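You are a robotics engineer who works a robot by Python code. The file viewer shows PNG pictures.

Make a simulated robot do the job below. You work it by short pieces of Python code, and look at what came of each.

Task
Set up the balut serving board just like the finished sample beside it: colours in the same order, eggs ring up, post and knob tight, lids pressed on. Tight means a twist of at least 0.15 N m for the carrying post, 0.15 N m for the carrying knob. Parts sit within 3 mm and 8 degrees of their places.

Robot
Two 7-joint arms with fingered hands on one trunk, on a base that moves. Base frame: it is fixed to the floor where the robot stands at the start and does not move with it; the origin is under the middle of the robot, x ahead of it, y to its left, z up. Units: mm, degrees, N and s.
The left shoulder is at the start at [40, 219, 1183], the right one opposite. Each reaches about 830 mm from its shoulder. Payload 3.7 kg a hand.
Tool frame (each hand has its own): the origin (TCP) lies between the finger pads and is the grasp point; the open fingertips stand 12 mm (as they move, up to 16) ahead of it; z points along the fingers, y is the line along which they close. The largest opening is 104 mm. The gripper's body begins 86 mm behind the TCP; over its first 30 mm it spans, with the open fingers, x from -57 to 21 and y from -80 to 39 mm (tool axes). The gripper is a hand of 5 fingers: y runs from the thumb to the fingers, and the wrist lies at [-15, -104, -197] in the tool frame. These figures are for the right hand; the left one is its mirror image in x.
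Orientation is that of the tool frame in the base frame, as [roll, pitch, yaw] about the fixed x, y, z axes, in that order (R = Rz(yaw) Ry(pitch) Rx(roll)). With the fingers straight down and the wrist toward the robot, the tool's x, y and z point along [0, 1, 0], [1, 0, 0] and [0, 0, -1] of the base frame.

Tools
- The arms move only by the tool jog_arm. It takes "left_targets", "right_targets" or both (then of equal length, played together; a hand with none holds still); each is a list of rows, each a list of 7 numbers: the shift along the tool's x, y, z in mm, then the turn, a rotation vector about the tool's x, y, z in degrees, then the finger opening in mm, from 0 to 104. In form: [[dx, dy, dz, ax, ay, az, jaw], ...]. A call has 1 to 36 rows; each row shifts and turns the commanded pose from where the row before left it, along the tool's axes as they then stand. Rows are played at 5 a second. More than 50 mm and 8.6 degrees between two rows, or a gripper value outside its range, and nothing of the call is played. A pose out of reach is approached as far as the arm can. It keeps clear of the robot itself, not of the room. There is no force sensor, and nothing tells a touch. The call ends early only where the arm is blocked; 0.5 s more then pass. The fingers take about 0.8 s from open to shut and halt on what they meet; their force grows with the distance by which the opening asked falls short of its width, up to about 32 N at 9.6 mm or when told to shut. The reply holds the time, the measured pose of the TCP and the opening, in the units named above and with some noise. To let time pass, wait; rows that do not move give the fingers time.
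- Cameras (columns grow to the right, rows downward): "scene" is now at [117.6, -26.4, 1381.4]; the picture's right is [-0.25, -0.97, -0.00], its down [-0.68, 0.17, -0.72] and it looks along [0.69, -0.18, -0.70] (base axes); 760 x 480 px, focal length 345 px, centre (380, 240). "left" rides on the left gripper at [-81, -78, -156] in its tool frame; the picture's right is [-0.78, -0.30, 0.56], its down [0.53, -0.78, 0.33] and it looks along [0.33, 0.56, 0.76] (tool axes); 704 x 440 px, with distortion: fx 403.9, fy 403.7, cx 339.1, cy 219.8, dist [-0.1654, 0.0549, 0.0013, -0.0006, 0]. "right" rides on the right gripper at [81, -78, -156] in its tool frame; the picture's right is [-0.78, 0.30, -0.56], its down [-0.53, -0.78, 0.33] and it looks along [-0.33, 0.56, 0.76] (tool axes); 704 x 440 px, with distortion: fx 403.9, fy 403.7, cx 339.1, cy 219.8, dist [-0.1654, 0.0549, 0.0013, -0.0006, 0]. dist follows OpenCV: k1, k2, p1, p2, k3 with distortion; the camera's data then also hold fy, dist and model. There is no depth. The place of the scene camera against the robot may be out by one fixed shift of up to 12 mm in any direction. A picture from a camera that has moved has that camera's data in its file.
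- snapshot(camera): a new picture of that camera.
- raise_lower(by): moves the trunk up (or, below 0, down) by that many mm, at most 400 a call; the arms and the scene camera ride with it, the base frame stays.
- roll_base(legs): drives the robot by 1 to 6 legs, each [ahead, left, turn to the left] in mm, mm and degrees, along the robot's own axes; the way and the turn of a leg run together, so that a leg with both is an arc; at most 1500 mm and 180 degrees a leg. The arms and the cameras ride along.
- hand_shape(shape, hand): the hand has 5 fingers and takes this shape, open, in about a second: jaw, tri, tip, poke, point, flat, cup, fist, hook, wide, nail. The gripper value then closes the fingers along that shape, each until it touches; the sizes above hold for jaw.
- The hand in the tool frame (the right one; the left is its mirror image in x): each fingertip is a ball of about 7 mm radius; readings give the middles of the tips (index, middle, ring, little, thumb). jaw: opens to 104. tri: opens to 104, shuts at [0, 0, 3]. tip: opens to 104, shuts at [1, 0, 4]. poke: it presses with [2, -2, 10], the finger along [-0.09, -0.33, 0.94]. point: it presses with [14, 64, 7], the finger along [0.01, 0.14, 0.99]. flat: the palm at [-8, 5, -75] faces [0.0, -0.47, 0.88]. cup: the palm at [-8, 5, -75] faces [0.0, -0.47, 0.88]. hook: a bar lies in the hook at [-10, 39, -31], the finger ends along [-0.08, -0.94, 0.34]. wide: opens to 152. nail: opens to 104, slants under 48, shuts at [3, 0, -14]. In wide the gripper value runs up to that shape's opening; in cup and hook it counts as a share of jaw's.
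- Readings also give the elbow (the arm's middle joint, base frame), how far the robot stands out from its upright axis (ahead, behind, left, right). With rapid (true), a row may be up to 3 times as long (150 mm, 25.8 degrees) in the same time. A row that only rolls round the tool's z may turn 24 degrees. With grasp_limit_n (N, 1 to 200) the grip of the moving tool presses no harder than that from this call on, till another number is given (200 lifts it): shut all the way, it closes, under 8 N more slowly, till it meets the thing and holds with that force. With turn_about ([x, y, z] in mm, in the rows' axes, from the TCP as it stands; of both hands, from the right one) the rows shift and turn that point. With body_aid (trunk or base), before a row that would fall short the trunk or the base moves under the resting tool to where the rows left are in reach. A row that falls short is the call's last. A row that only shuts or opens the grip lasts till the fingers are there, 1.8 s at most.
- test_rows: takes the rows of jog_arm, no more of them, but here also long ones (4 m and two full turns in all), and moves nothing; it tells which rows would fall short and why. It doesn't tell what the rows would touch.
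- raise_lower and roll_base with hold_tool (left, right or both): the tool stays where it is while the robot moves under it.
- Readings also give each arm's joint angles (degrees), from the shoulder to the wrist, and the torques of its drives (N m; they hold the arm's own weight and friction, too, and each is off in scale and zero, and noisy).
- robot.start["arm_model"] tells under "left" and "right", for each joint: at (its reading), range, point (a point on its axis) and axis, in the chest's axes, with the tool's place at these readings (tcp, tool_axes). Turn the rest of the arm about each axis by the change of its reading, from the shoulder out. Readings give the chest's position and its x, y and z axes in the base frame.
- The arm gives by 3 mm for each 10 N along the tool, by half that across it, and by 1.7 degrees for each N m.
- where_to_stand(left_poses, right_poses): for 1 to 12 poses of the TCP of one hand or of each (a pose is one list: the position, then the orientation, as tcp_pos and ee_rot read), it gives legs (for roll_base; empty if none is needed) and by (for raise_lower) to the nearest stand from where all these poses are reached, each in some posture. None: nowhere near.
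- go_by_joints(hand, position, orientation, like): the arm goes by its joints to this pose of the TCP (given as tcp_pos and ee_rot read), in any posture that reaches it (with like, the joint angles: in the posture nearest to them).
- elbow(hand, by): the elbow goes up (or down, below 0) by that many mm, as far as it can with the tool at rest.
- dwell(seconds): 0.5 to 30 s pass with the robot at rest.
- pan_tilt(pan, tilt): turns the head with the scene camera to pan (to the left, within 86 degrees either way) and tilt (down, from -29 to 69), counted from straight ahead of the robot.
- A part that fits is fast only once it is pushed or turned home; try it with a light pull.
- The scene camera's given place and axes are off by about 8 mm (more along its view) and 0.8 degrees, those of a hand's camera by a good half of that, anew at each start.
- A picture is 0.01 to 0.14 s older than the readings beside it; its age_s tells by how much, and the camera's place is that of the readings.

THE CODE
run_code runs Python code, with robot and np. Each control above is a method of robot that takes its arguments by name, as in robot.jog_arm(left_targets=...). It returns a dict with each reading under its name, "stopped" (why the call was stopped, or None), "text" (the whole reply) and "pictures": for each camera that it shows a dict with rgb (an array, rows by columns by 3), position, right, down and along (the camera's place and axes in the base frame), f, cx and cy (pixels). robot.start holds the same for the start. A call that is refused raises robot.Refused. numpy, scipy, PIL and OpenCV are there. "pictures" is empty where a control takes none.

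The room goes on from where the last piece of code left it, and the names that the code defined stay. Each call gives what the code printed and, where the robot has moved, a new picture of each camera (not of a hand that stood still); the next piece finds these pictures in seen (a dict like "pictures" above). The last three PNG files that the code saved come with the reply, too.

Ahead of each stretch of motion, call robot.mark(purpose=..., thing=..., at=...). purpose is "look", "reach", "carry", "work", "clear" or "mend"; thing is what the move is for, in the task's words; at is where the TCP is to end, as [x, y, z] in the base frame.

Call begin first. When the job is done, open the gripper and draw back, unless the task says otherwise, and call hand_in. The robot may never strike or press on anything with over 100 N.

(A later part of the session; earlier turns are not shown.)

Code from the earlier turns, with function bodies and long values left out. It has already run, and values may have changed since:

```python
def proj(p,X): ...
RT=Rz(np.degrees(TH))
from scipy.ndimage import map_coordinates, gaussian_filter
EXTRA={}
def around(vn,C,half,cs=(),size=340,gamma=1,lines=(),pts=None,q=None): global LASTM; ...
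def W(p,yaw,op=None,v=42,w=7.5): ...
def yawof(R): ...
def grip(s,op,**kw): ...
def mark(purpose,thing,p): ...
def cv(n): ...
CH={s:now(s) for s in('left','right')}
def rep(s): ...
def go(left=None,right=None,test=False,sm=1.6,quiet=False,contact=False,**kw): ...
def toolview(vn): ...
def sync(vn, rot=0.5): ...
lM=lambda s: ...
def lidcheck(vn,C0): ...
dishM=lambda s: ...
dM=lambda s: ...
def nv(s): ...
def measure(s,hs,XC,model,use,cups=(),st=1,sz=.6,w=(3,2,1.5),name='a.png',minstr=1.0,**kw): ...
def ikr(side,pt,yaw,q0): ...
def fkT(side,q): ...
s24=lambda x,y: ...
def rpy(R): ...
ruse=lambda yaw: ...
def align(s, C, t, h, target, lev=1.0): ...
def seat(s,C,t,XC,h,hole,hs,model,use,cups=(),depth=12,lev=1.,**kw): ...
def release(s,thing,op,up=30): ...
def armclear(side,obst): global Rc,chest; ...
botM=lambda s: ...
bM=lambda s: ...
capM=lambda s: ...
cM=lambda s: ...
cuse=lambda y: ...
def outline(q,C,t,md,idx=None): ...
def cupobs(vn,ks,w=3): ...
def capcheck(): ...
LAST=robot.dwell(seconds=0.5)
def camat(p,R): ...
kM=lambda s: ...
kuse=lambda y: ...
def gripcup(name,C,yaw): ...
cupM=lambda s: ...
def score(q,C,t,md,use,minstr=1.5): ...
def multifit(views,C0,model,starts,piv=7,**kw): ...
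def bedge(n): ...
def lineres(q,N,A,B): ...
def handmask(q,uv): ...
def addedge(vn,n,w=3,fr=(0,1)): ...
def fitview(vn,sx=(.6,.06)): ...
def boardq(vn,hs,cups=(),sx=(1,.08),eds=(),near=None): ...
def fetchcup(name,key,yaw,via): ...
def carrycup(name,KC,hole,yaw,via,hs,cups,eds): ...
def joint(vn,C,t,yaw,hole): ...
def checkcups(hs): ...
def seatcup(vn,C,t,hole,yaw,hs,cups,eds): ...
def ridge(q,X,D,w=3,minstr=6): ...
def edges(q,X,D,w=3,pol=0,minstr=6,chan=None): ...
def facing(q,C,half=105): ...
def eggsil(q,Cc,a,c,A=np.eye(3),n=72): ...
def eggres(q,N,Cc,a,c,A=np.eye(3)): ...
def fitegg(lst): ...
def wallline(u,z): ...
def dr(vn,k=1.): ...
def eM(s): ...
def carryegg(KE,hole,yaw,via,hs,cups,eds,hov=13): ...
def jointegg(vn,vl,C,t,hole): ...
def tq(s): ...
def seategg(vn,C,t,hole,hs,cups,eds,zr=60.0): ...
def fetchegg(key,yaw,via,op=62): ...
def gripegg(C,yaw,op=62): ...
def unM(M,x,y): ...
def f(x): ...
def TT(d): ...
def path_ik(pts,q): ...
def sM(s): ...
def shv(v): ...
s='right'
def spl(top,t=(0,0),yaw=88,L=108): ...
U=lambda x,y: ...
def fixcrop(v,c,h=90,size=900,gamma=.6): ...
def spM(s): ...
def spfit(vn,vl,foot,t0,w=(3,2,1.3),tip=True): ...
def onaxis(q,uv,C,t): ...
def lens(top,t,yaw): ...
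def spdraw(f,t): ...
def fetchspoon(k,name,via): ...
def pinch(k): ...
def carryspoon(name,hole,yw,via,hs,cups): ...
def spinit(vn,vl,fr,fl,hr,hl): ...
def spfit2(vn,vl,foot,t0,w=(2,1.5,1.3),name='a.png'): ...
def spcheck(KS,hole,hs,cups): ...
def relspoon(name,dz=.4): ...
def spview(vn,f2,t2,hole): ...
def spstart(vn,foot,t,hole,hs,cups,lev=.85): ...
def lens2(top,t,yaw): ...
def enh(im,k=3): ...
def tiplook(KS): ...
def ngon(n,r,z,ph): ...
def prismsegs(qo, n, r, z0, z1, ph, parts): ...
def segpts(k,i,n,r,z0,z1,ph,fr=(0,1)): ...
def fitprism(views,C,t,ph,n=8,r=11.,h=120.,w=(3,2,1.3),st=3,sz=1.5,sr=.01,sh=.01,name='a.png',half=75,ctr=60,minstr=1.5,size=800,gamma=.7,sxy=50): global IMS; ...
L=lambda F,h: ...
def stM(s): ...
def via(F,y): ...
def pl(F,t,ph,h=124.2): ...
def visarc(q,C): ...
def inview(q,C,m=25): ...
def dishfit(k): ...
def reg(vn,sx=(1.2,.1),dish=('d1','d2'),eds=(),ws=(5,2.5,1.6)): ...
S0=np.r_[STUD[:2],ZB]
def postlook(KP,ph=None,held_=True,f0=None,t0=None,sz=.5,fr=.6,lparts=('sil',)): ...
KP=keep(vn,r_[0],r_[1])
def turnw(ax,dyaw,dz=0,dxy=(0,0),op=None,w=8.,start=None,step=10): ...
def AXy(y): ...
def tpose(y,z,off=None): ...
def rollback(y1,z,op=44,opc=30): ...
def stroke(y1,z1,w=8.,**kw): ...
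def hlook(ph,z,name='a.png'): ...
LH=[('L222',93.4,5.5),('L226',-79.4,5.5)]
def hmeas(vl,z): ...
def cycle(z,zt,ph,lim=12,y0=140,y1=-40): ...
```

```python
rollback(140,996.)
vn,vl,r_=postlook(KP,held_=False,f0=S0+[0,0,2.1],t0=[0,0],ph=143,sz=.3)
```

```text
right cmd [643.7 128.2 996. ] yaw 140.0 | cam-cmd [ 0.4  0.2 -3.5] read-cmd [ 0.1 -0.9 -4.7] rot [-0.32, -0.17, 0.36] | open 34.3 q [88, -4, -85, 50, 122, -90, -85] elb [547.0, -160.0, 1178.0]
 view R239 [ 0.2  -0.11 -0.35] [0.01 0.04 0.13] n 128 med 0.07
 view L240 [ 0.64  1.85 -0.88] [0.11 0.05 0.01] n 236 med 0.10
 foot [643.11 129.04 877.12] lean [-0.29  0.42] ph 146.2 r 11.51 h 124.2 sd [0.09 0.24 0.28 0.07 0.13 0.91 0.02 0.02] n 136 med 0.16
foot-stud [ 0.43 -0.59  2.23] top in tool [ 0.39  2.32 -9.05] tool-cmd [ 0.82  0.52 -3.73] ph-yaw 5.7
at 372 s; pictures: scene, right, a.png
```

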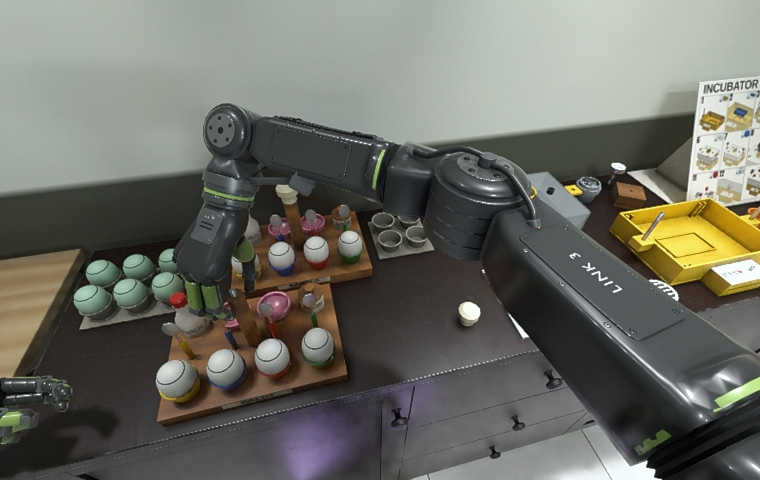

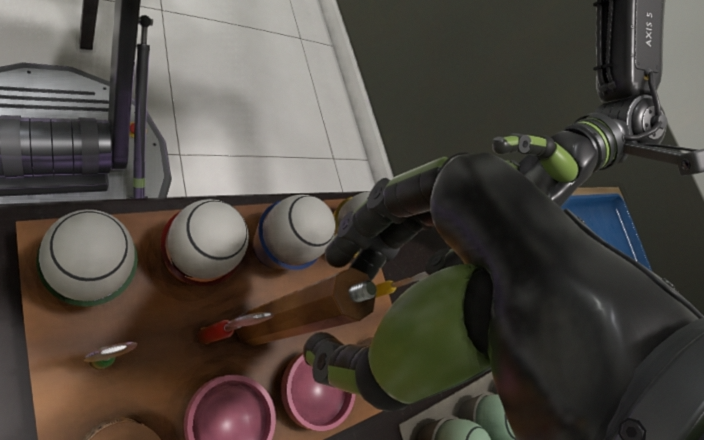

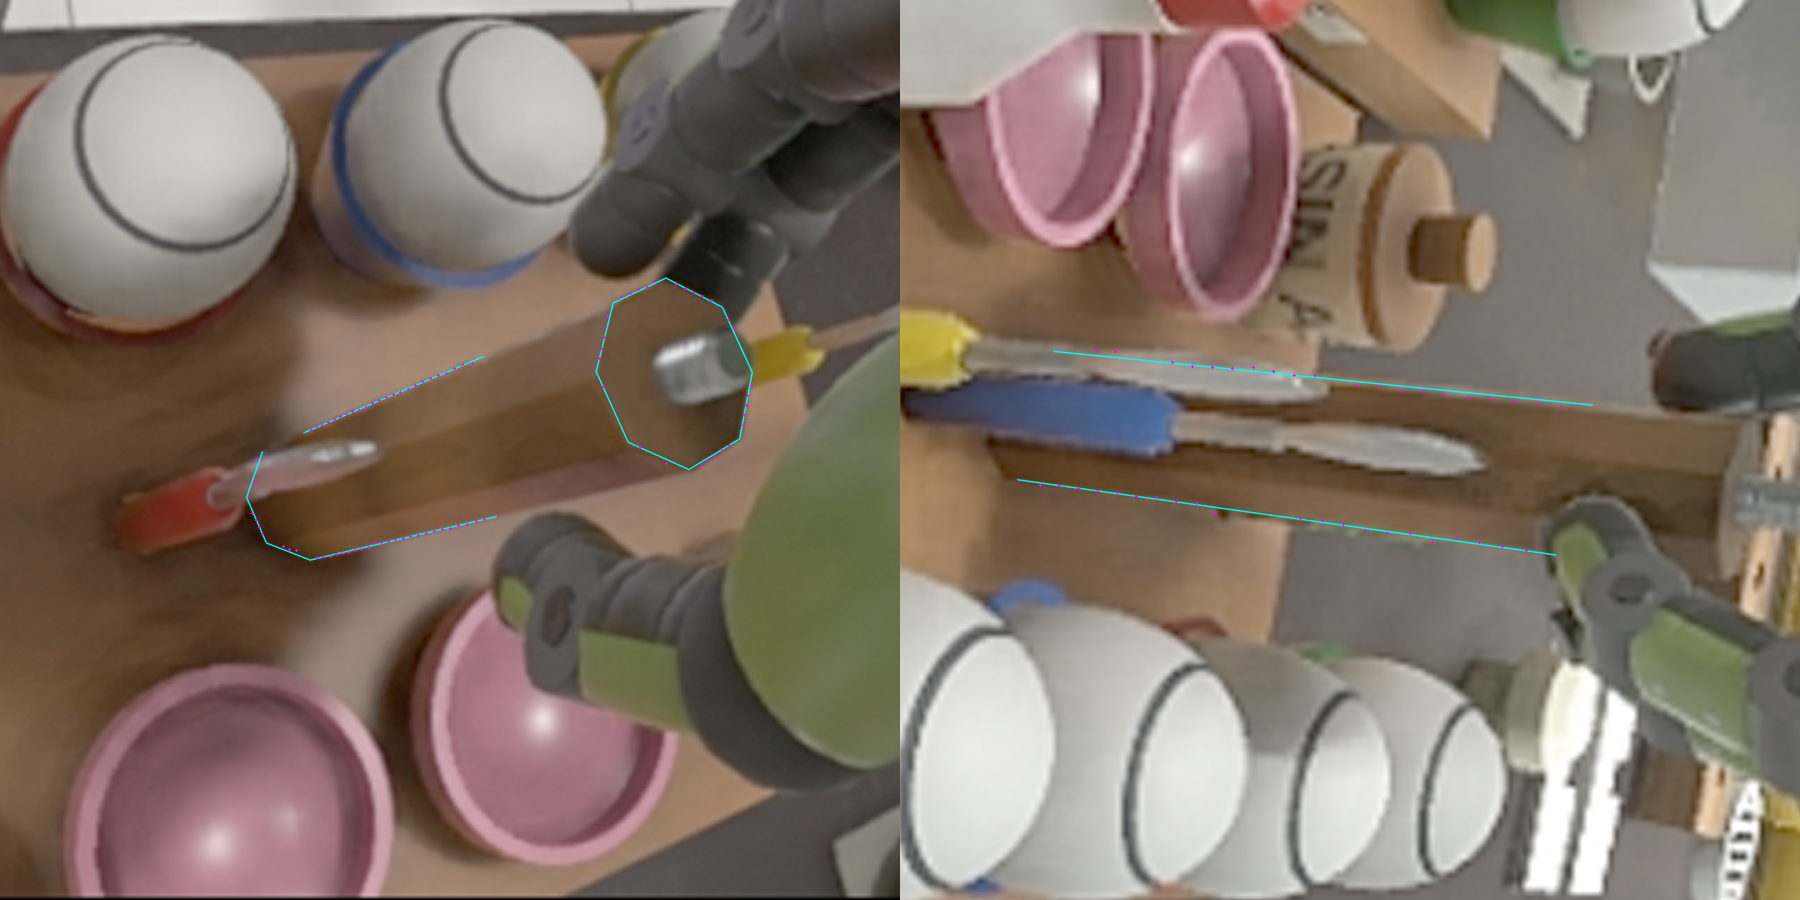

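```python
sync(vn,1)
def AXy(y): return S0[:2]+(140-y)/180*np.array([1.,1.])
def regrip(y,z,lim=12,opc=24):
    p1,R1=tpose(y,z); go(right=[W(p1,R1,opc,v=3)],sm=1,quiet=True); grip(s,6,grasp_limit_n=lim)
regrip(140,993.8); stroke(-40,992.8)
hlook(145,1.5,'b.png'); print('HEIGHT',hmeas(LH[-1][0],1.5))
rollback(140,993.5)
vn,vl,r_=postlook(KP,held_=False,f0=S0+[0,0,1.5],t0=[0,0],ph=146,sz=.3)
```

```text
sync [ 0.82  0.52 -3.73] [-0.32 -0.13  0.49]
right opening 17.0 tips [[9.1, 15.0, 4.4], [-9.2, 16.5, 4.0], [-0.1, -15.1, 3.3]]
right cmd [642.6 132.6 992.8] yaw -40.0 | cam-cmd [-1.5 -0.4  0.4] read-cmd [-1.2 -1.7  0.1] rot [0.35, 0.16, 0.27] | open 17.6 q [96, -13, -95, 78, 68, -108, 127] elb [537.0, -107.0, 1215.0]
[14.86, 1.45, 5.37, -0.31, -0.35, -0.39, 0.25] [[10.5, 14.0, 3.8], [-9.2, 16.5, 4.0], [-0.1, -15.1, 3.3]]
 view L241 [ 0.63  1.94 -1.01] [ 0.1   0.09 -0.01] n 232 med 0.11
HEIGHT 0.9
right cmd [643.8 127.7 993.5] yaw 140.0 | cam-cmd [-2.2 -0.6  1.1] read-cmd [-1.4 -0.7  0.1] rot [0.31, 0.05, 0.2] | open 32.4 q [88, -4, -83, 51, 121, -90, -84] elb [546.0, -160.0, 1172.0]
 view R242 [ 1.91  0.46 -0.4 ] [0.01 0.02 0.05] n 124 med 0.10
 view L243 [ 0.86  1.99 -1.24] [0.11 0.08 0.02] n 236 med 0.11
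 foot [643.02 129.17 876.47] lean [-0.28  0.32] ph 146.6 r 11.50 h 124.2 sd [0.09 0.23 0.28 0.07 0.12 0.97 0.02 0.02] n 135 med 0.17
foot-stud [ 0.34 -0.46  1.59] top in tool [-0.54  2.38 -6.28] tool-cmd [0.11 0.29 0.87] ph-yaw 6.3
at 384 s; pictures: scene, b.png, a.png
```

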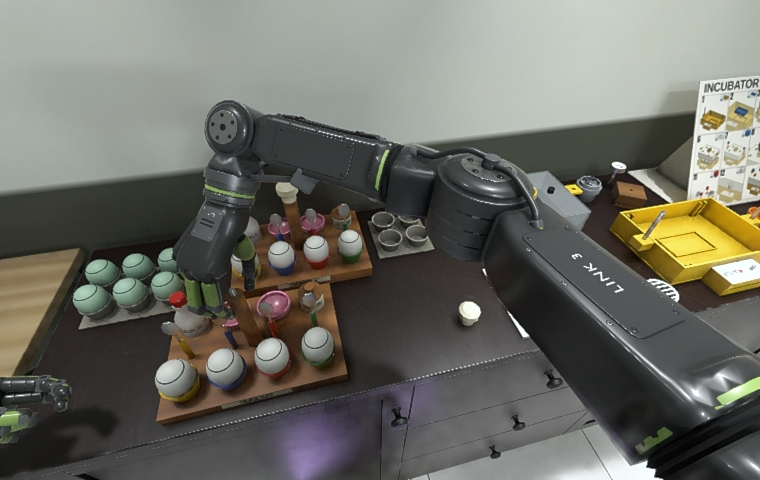

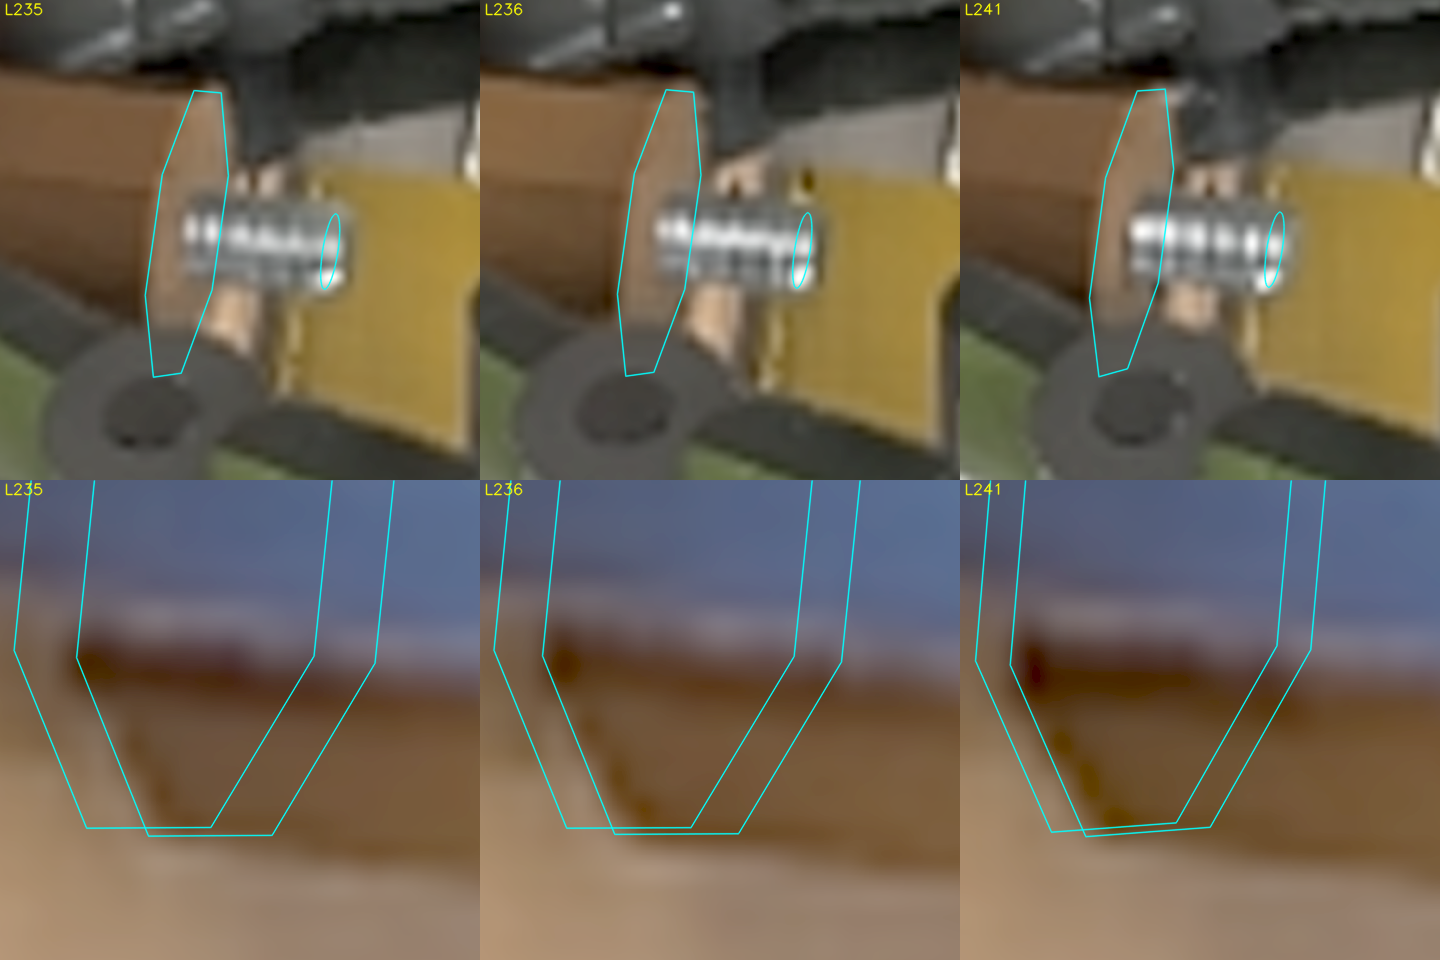

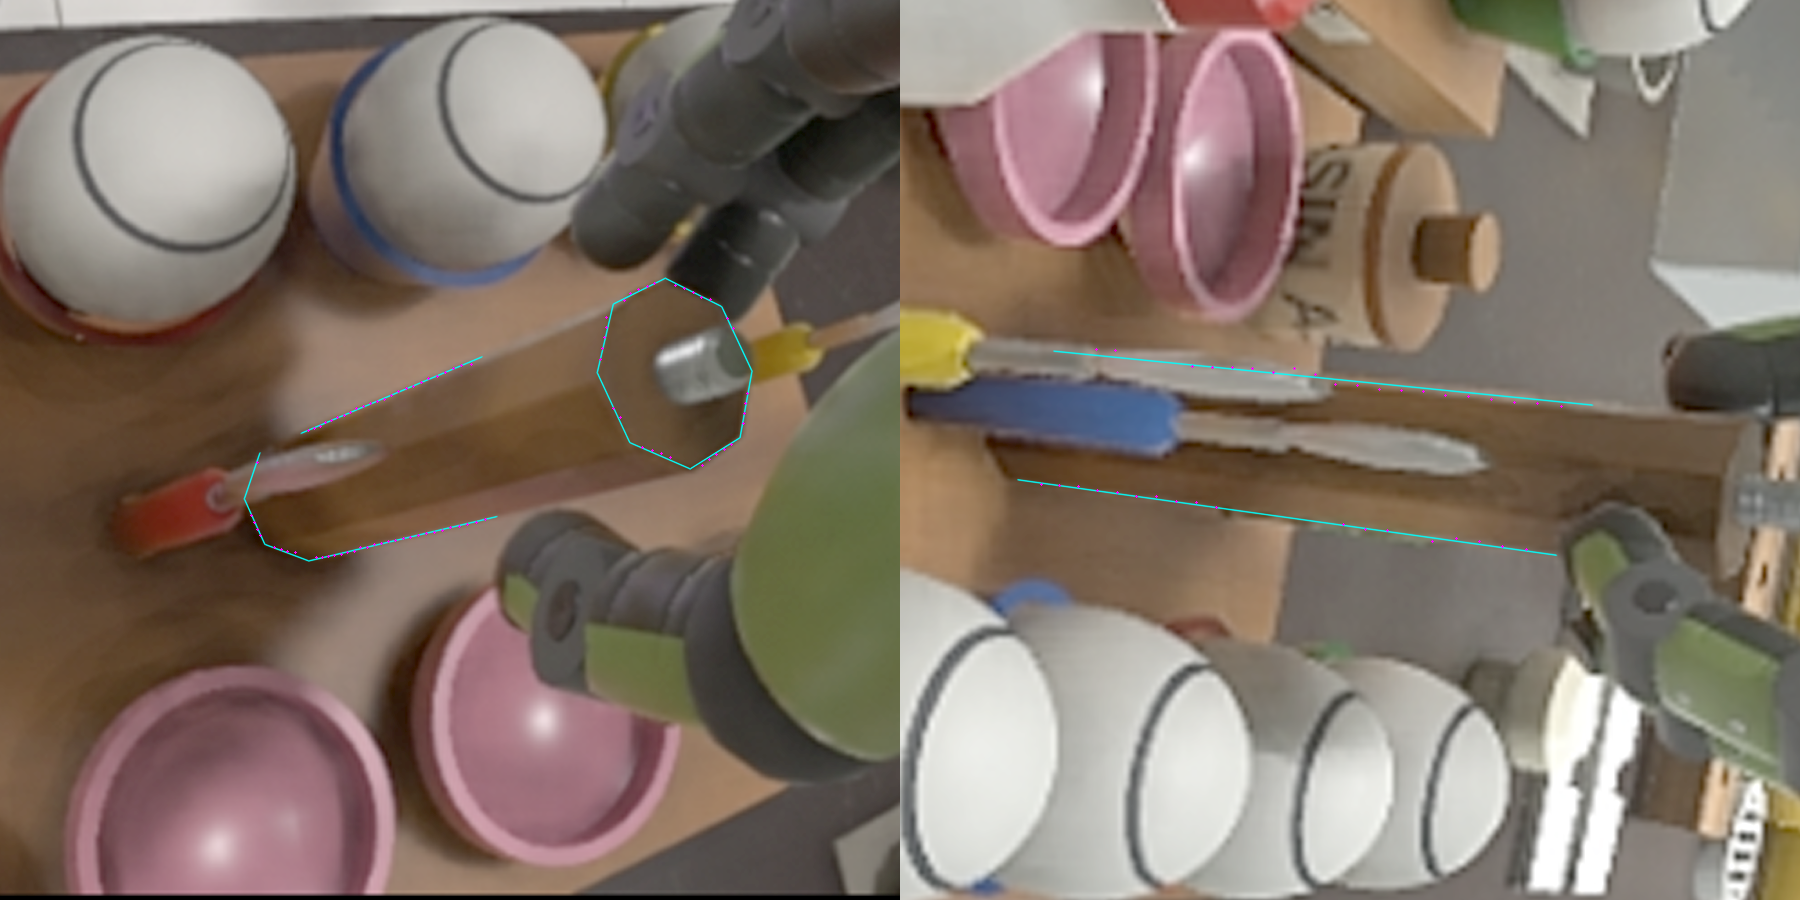

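```python
import io,contextlib
def quickph(rel0,z):
    with contextlib.redirect_stdout(io.StringIO()):
        vn,vl,r_=postlook(KP,held_=False,f0=S0+[0,0,z],t0=[0,0],ph=yawof(CH['right'][1])+rel0,sz=.3)
    tp,tR=toolview(vn); e=EXTRA[vl]
    print('  yaw %.1f post-hand %.1f'%(yawof(tR),r_[2]-yawof(tR)),'foot',np.round(r_[0]-S0,1),'lean',np.round(r_[1],1),'left reg',np.round(RT.T@e[:3],1),np.round(e[3:],2),'tool-cmd',np.round(tp-CH['right'][0],1))
    return r_[2]-yawof(tR)
def steps(y0,y1,z0,z1,rel0,zf,d=60,w=7.):
    ys=np.arange(y0-d,y1-1,-d)
    for y in ys:
        stroke(y,z0+(z1-z0)*(y0-y)/(y0-y1),w=w,quiet=True); r=quickph(rel0,zf)
        if abs(r-rel0)>4: print('LAG'); return True
    return False
regrip(140,992.6); rel0=quickph(6.3,1.5)
hit=steps(140,-40,992.6,991.9,rel0,1.2)
hlook(145,.9,'b.png'); print('HEIGHT',hmeas(LH[-1][0],.9))
```

```text
right opening 17.2 tips [[9.2, 15.2, 4.0], [-7.6, 16.9, 3.5], [-0.7, -16.1, 3.2]]
  yaw 140.2 post-hand 5.0 foot [ 0.3 -0.6  1.6] lean [-0.2  0.3] left reg [ 0.7  1.7 -0.9] [0.1 0.1 0. ] tool-cmd [0.3 0.3 1.6]
[16.5, 1.54, 5.55, 0.17, 0.1, 0.76, 0.25] [[9.2, 15.2, 4.0], [-9.7, 16.1, 3.6], [-0.7, -16.1, 3.2]]
  yaw 80.2 post-hand 12.4 foot [ 0.8 -0.6  1.1] lean [-0.4  0.1] left reg [ 0.6  1.9 -1. ] [ 0.1  0.1 -0. ] tool-cmd [-0.5 -0.7  1.6]
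LAG
 view L248 [ 0.6   1.93 -0.99] [ 0.1   0.06 -0.  ] n 230 med 0.11
HEIGHT -0.9
at 388 s; pictures: scene, right, a.png, b.png
```

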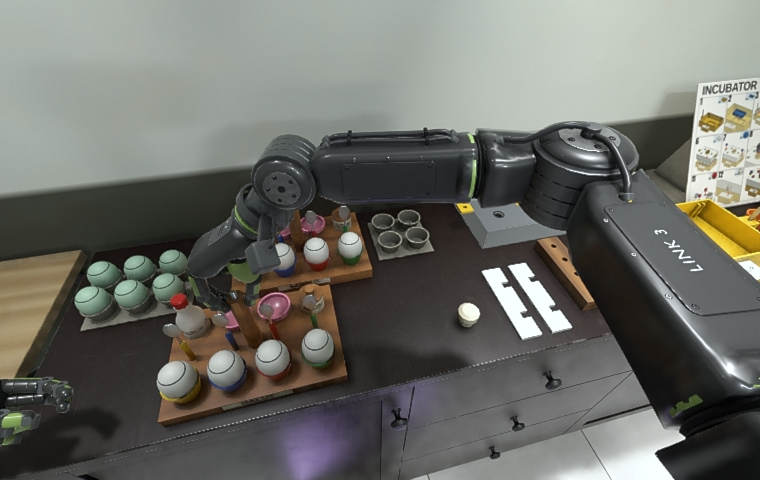

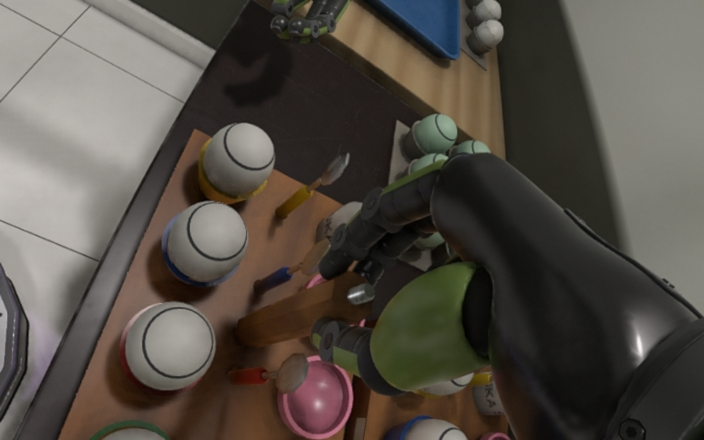

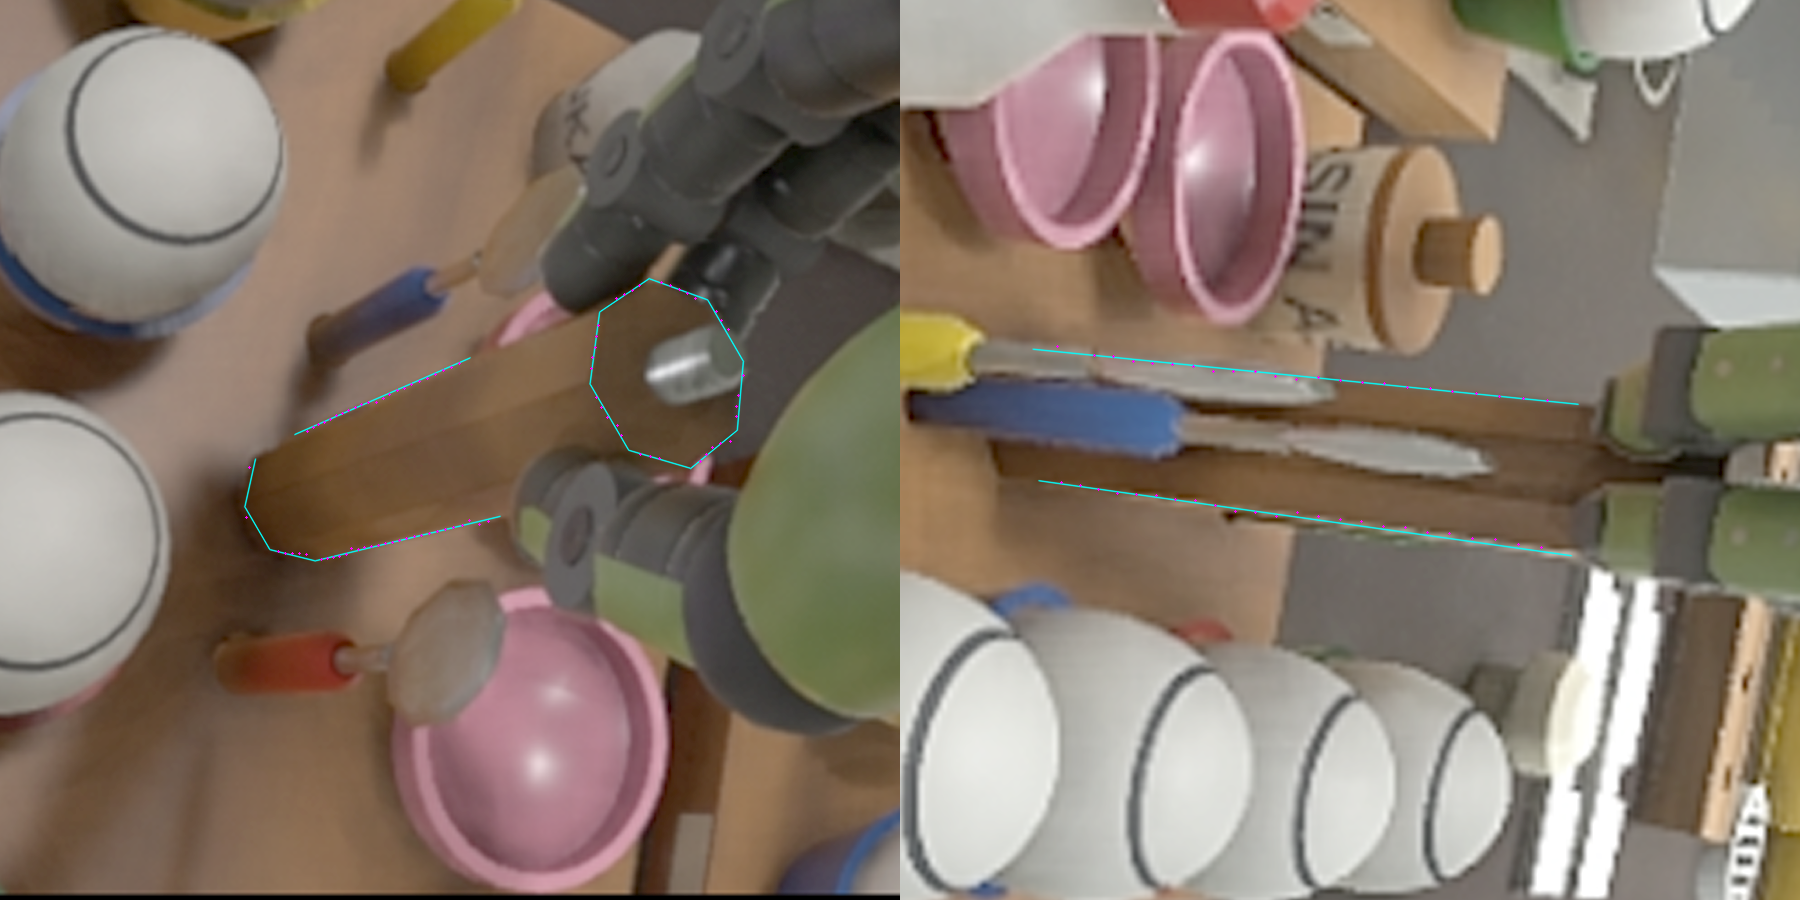

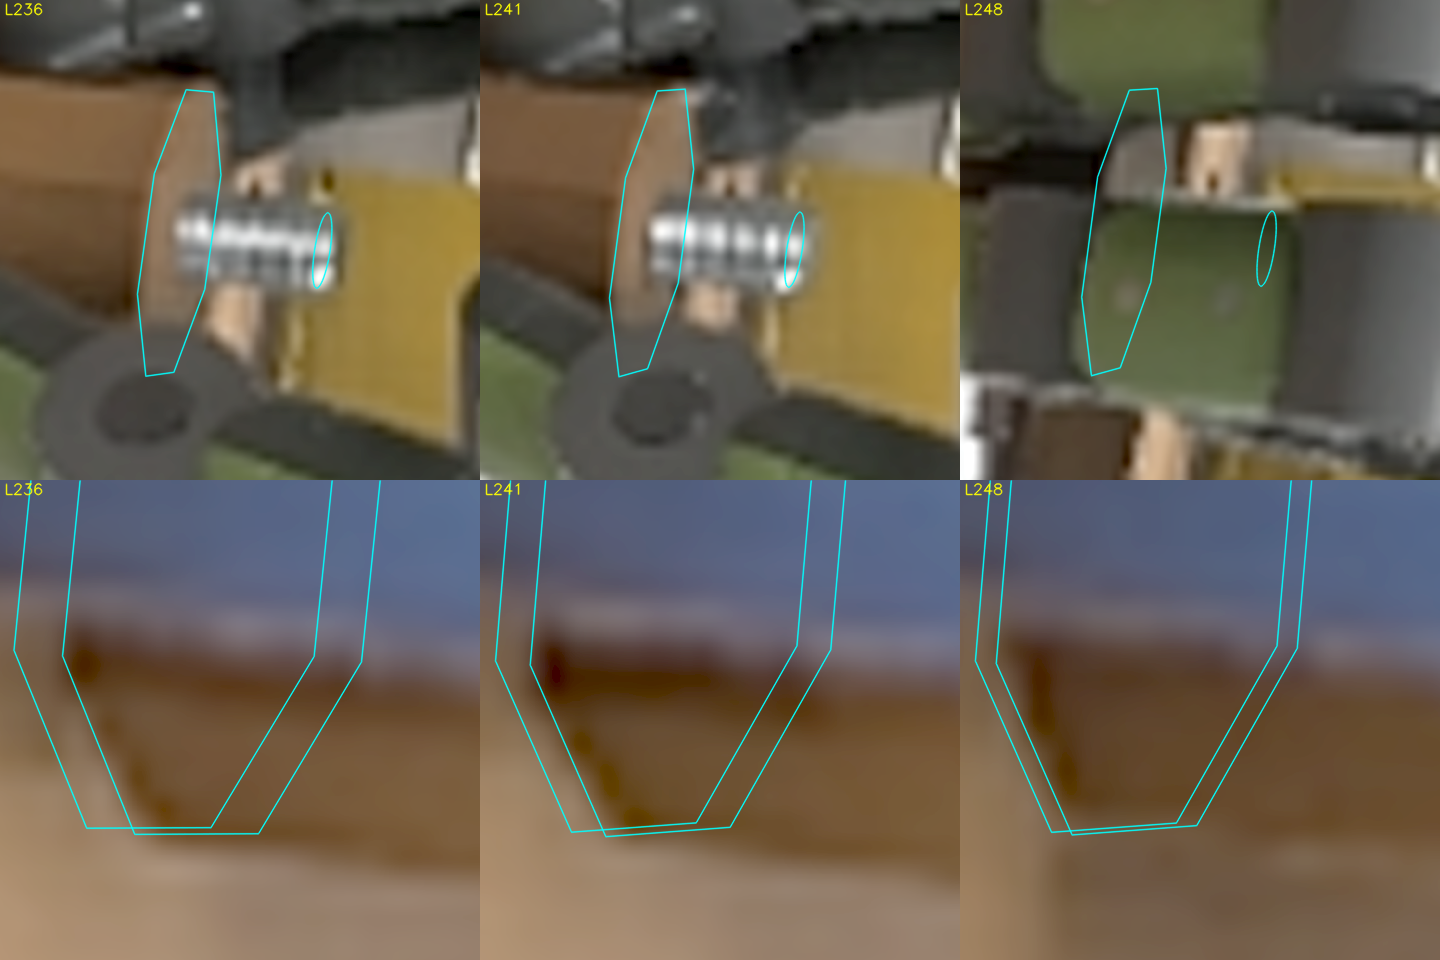

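```python
import inspect
r=quickph(12,0.8)
print(tq('right'),LAST['right_opening'],LAST['right_fingertips'])
r=quickph(5,0.8)
```

```text
yaw 80.2 post-hand 12.5 foot [ 0.3 -0.9  0.6] lean [-0.1  0.3] left reg [ 0.6  1.9 -1. ] [0.1 0.1 0. ] tool-cmd [-0.5 -0.7  1.6]
[16.5, 1.54, 5.55, 0.17, 0.1, 0.76, 0.25] 17.3 [[9.2, 15.2, 4.0], [-9.7, 16.1, 3.6], [-25.5, -5.2, -65.1], [-37.4, -6.4, -71.0], [-0.7, -16.1, 3.2]]
  yaw 80.2 post-hand 12.7 foot [ 0.3 -0.9  0.6] lean [-0.   0.4] left reg [ 0.6  1.9 -1. ] [ 0.1  0.1 -0. ] tool-cmd [-0.5 -0.7  1.7]
at 388 s; pictures: a.png
```

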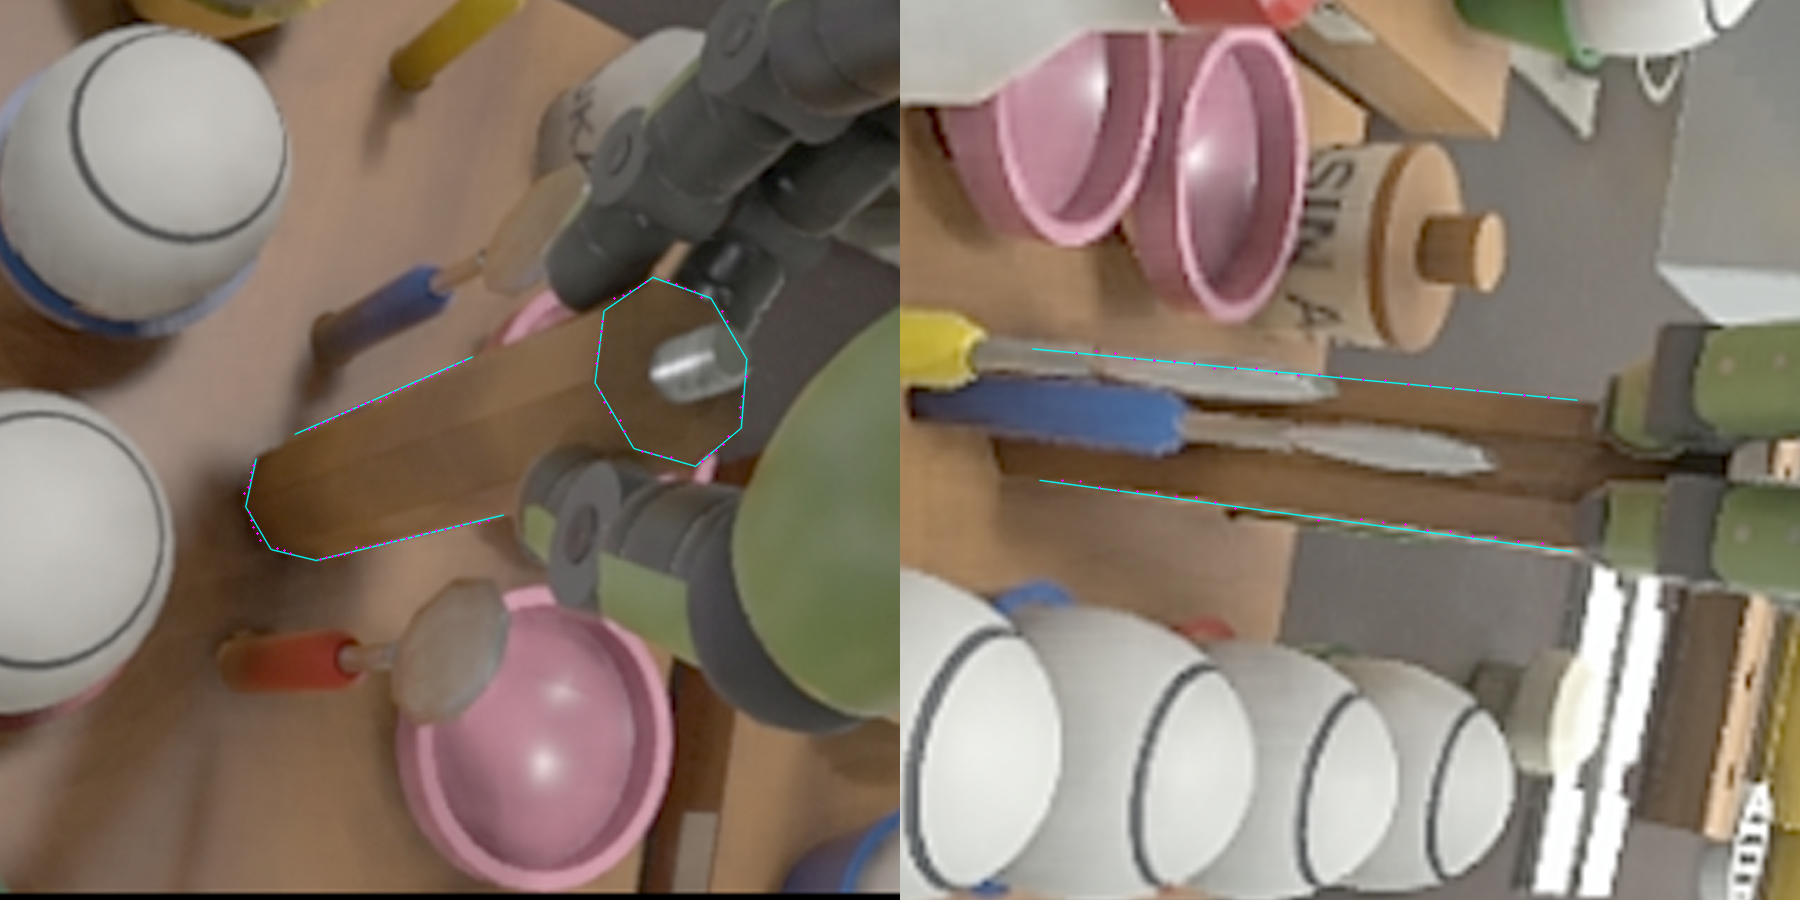

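```python
s='right'
mark('work','carrying post',CH[s][0])
grip(s,4,grasp_limit_n=26); print(tq(s))
r=quickph(12,0.6)
stroke(60,992.4,w=5,quiet=True)
r=quickph(r+10,0.6)
```

```text
right opening 14.6 tips [[9.1, 13.6, 4.0], [-9.9, 15.7, 5.0], [0.1, -15.0, 3.4]]
[16.16, 0.94, 6.07, -0.43, 0.0, 0.76, 0.13]
  yaw 80.1 post-hand 7.5 foot [ 0.  -0.1  0.9] lean [0.1 0.2] left reg [ 0.6  1.7 -0.8] [0.1 0.1 0. ] tool-cmd [-0.4 -0.1  1.3]
[16.56, 1.39, 5.96, -0.59, -0.36, 0.59, 0.26] [[9.1, 13.6, 4.0], [-8.9, 16.3, 3.9], [0.1, -15.0, 3.4]]
  yaw 60.5 post-hand 6.3 foot [-0.  -0.1  0.7] lean [0.3 0. ] left reg [ 0.6  1.9 -0.8] [0.1 0.1 0. ] tool-cmd [ 0.2 -0.3  1.3]
at 390 s; pictures: scene, right, a.png
```

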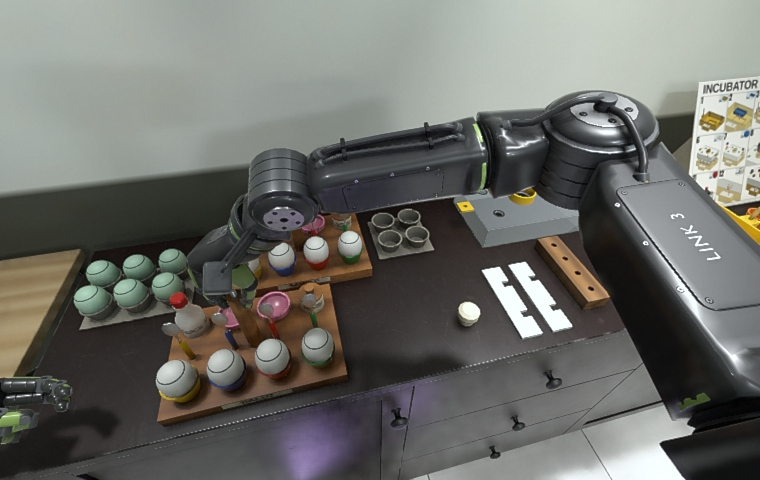

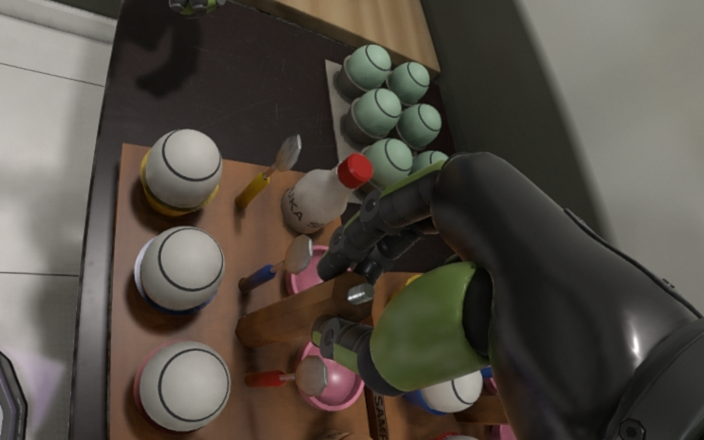

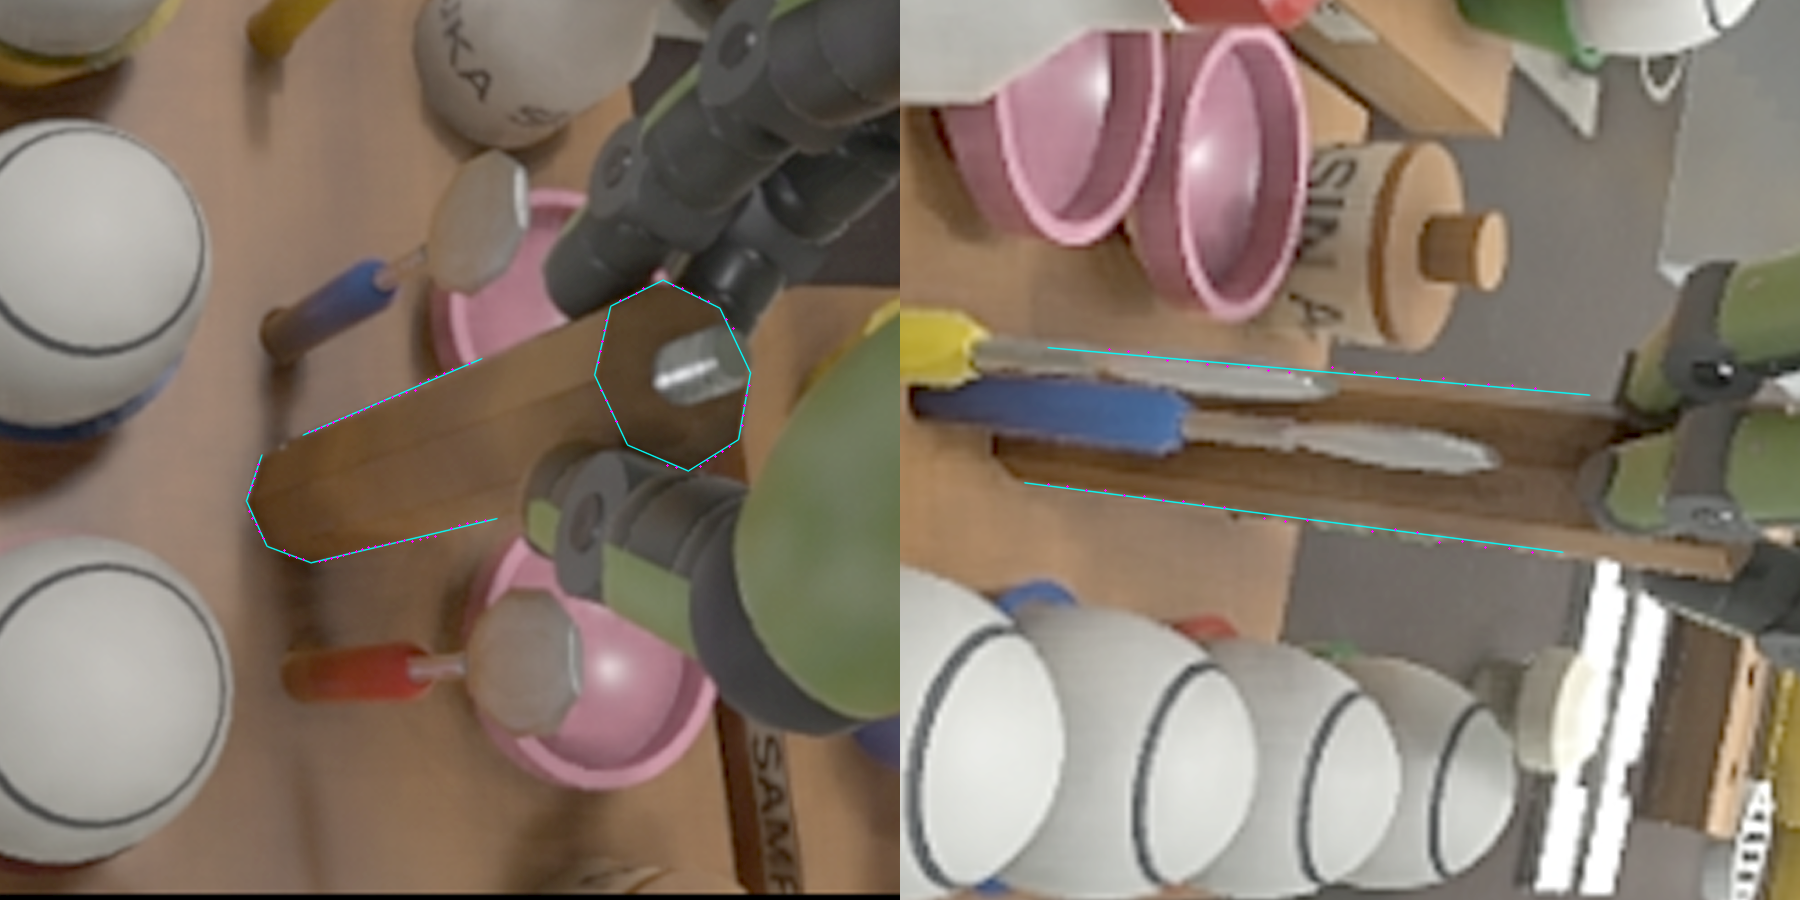

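```python
r=6.3
for y,z in((35,992.3),(10,992.2),(-15,992.1),(-40,992.0)):
    stroke(y,z,w=6,quiet=True)
    r=quickph(r,0.6)
    if abs(r-6.3)>4: break
```

```text
[14.97, 2.68, 5.36, -0.91, -0.43, -0.01, 0.23] [[9.1, 13.6, 4.0], [-8.9, 16.3, 3.9], [0.1, -15.0, 3.4]]
  yaw 35.2 post-hand 7.7 foot [-0.1 -0.2  0.9] lean [0.1 0. ] left reg [ 0.4  1.8 -0.8] [0.1 0.1 0. ] tool-cmd [-0.5 -0.6  1.5]
[15.08, 1.64, 5.16, -0.65, -0.64, 0.15, 0.27] [[9.1, 13.6, 4.0], [-8.9, 16.3, 3.9], [0.1, -15.0, 3.4]]
  yaw 10.7 post-hand 5.7 foot [-0.2 -0.6  0.6] lean [0.3 0. ] left reg [ 0.6  1.9 -1. ] [0.1 0.1 0. ] tool-cmd [-0.5 -1.   1.5]
[14.72, 0.57, 5.61, -0.21, -0.46, 0.01, 0.28] [[9.1, 13.6, 4.0], [-8.9, 16.3, 3.9], [0.1, -15.0, 3.4]]
  yaw -14.4 post-hand 10.9 foot [-0.2  0.1  0.8] lean [ 0.1 -0.2] left reg [ 0.5  2.  -1.2] [0.1 0.1 0. ] tool-cmd [-1.  -0.9  1.7]
at 394 s; pictures: scene, right, a.png
```

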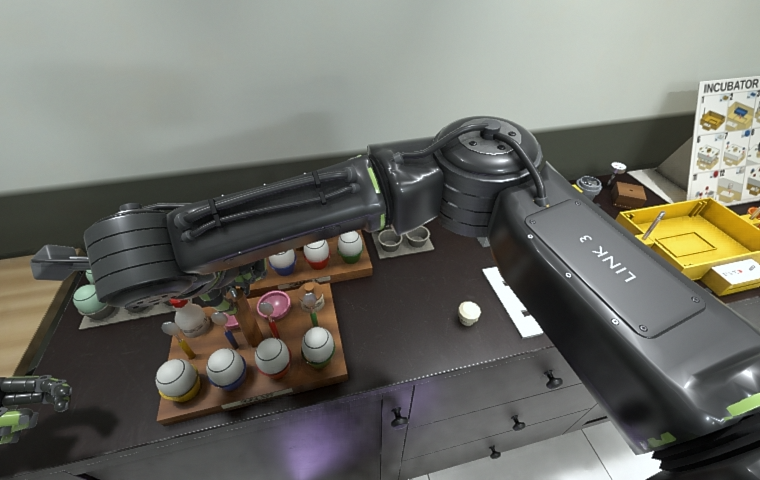

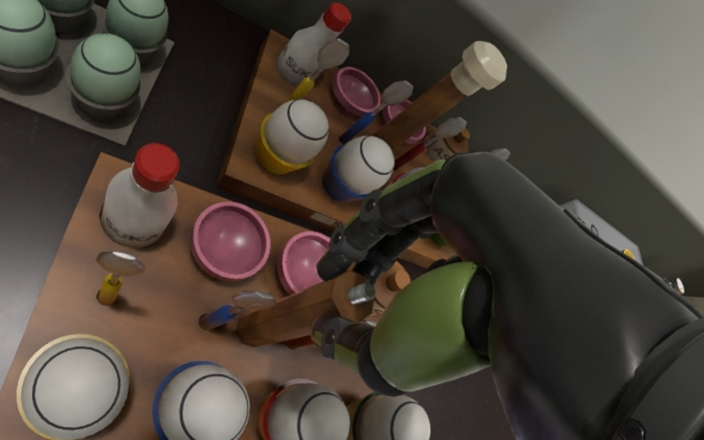

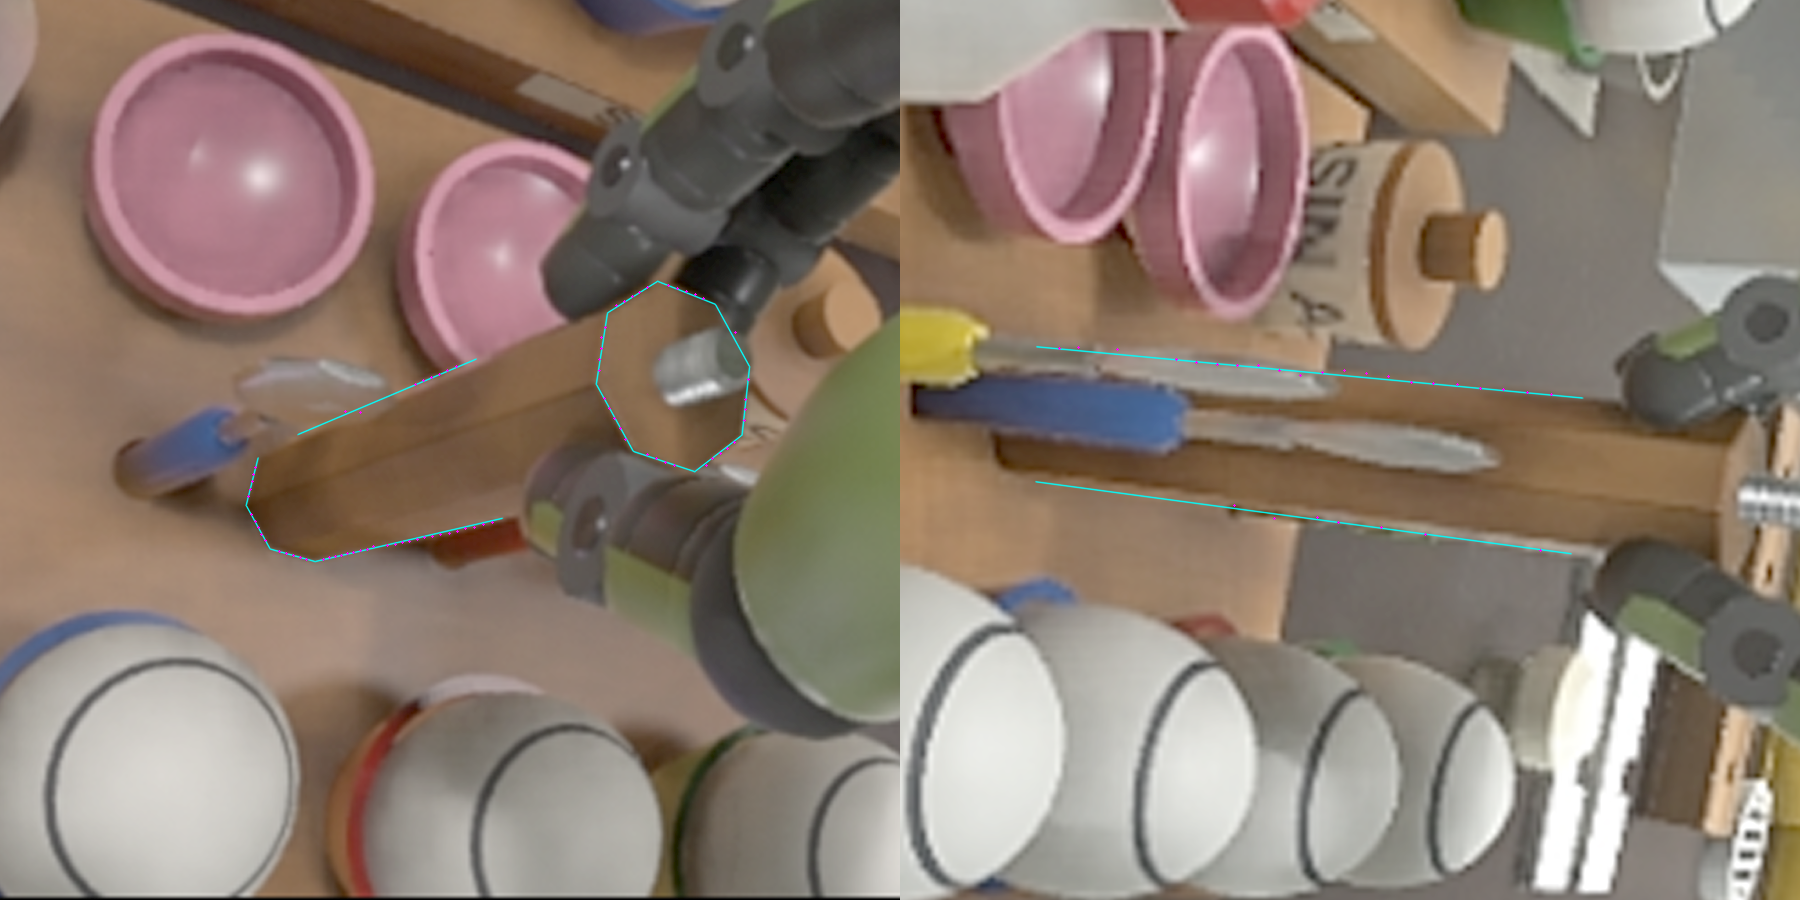

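```python
stroke(-30,992.0,w=5,quiet=True)
r=quickph(r+6,0.6)
r=quickph(r-6,0.6)
```

```text
[14.47, 0.63, 4.67, 0.06, -0.09, -0.18, 0.23] [[9.1, 13.6, 4.0], [-8.4, 16.4, 4.3], [-1.0, -15.0, 2.5]]
  yaw -29.5 post-hand 11.5 foot [0.  0.2 0.7] lean [ 0.1 -0.1] left reg [ 0.5  2.  -1. ] [0.1 0.1 0. ] tool-cmd [-0.6  0.2  1.8]
  yaw -29.5 post-hand 11.4 foot [0.  0.2 0.7] lean [ 0.1 -0. ] left reg [ 0.5  2.  -1. ] [0.1 0.1 0. ] tool-cmd [-0.5  0.2  1.8]
at 396 s; pictures: scene, right, a.png
```

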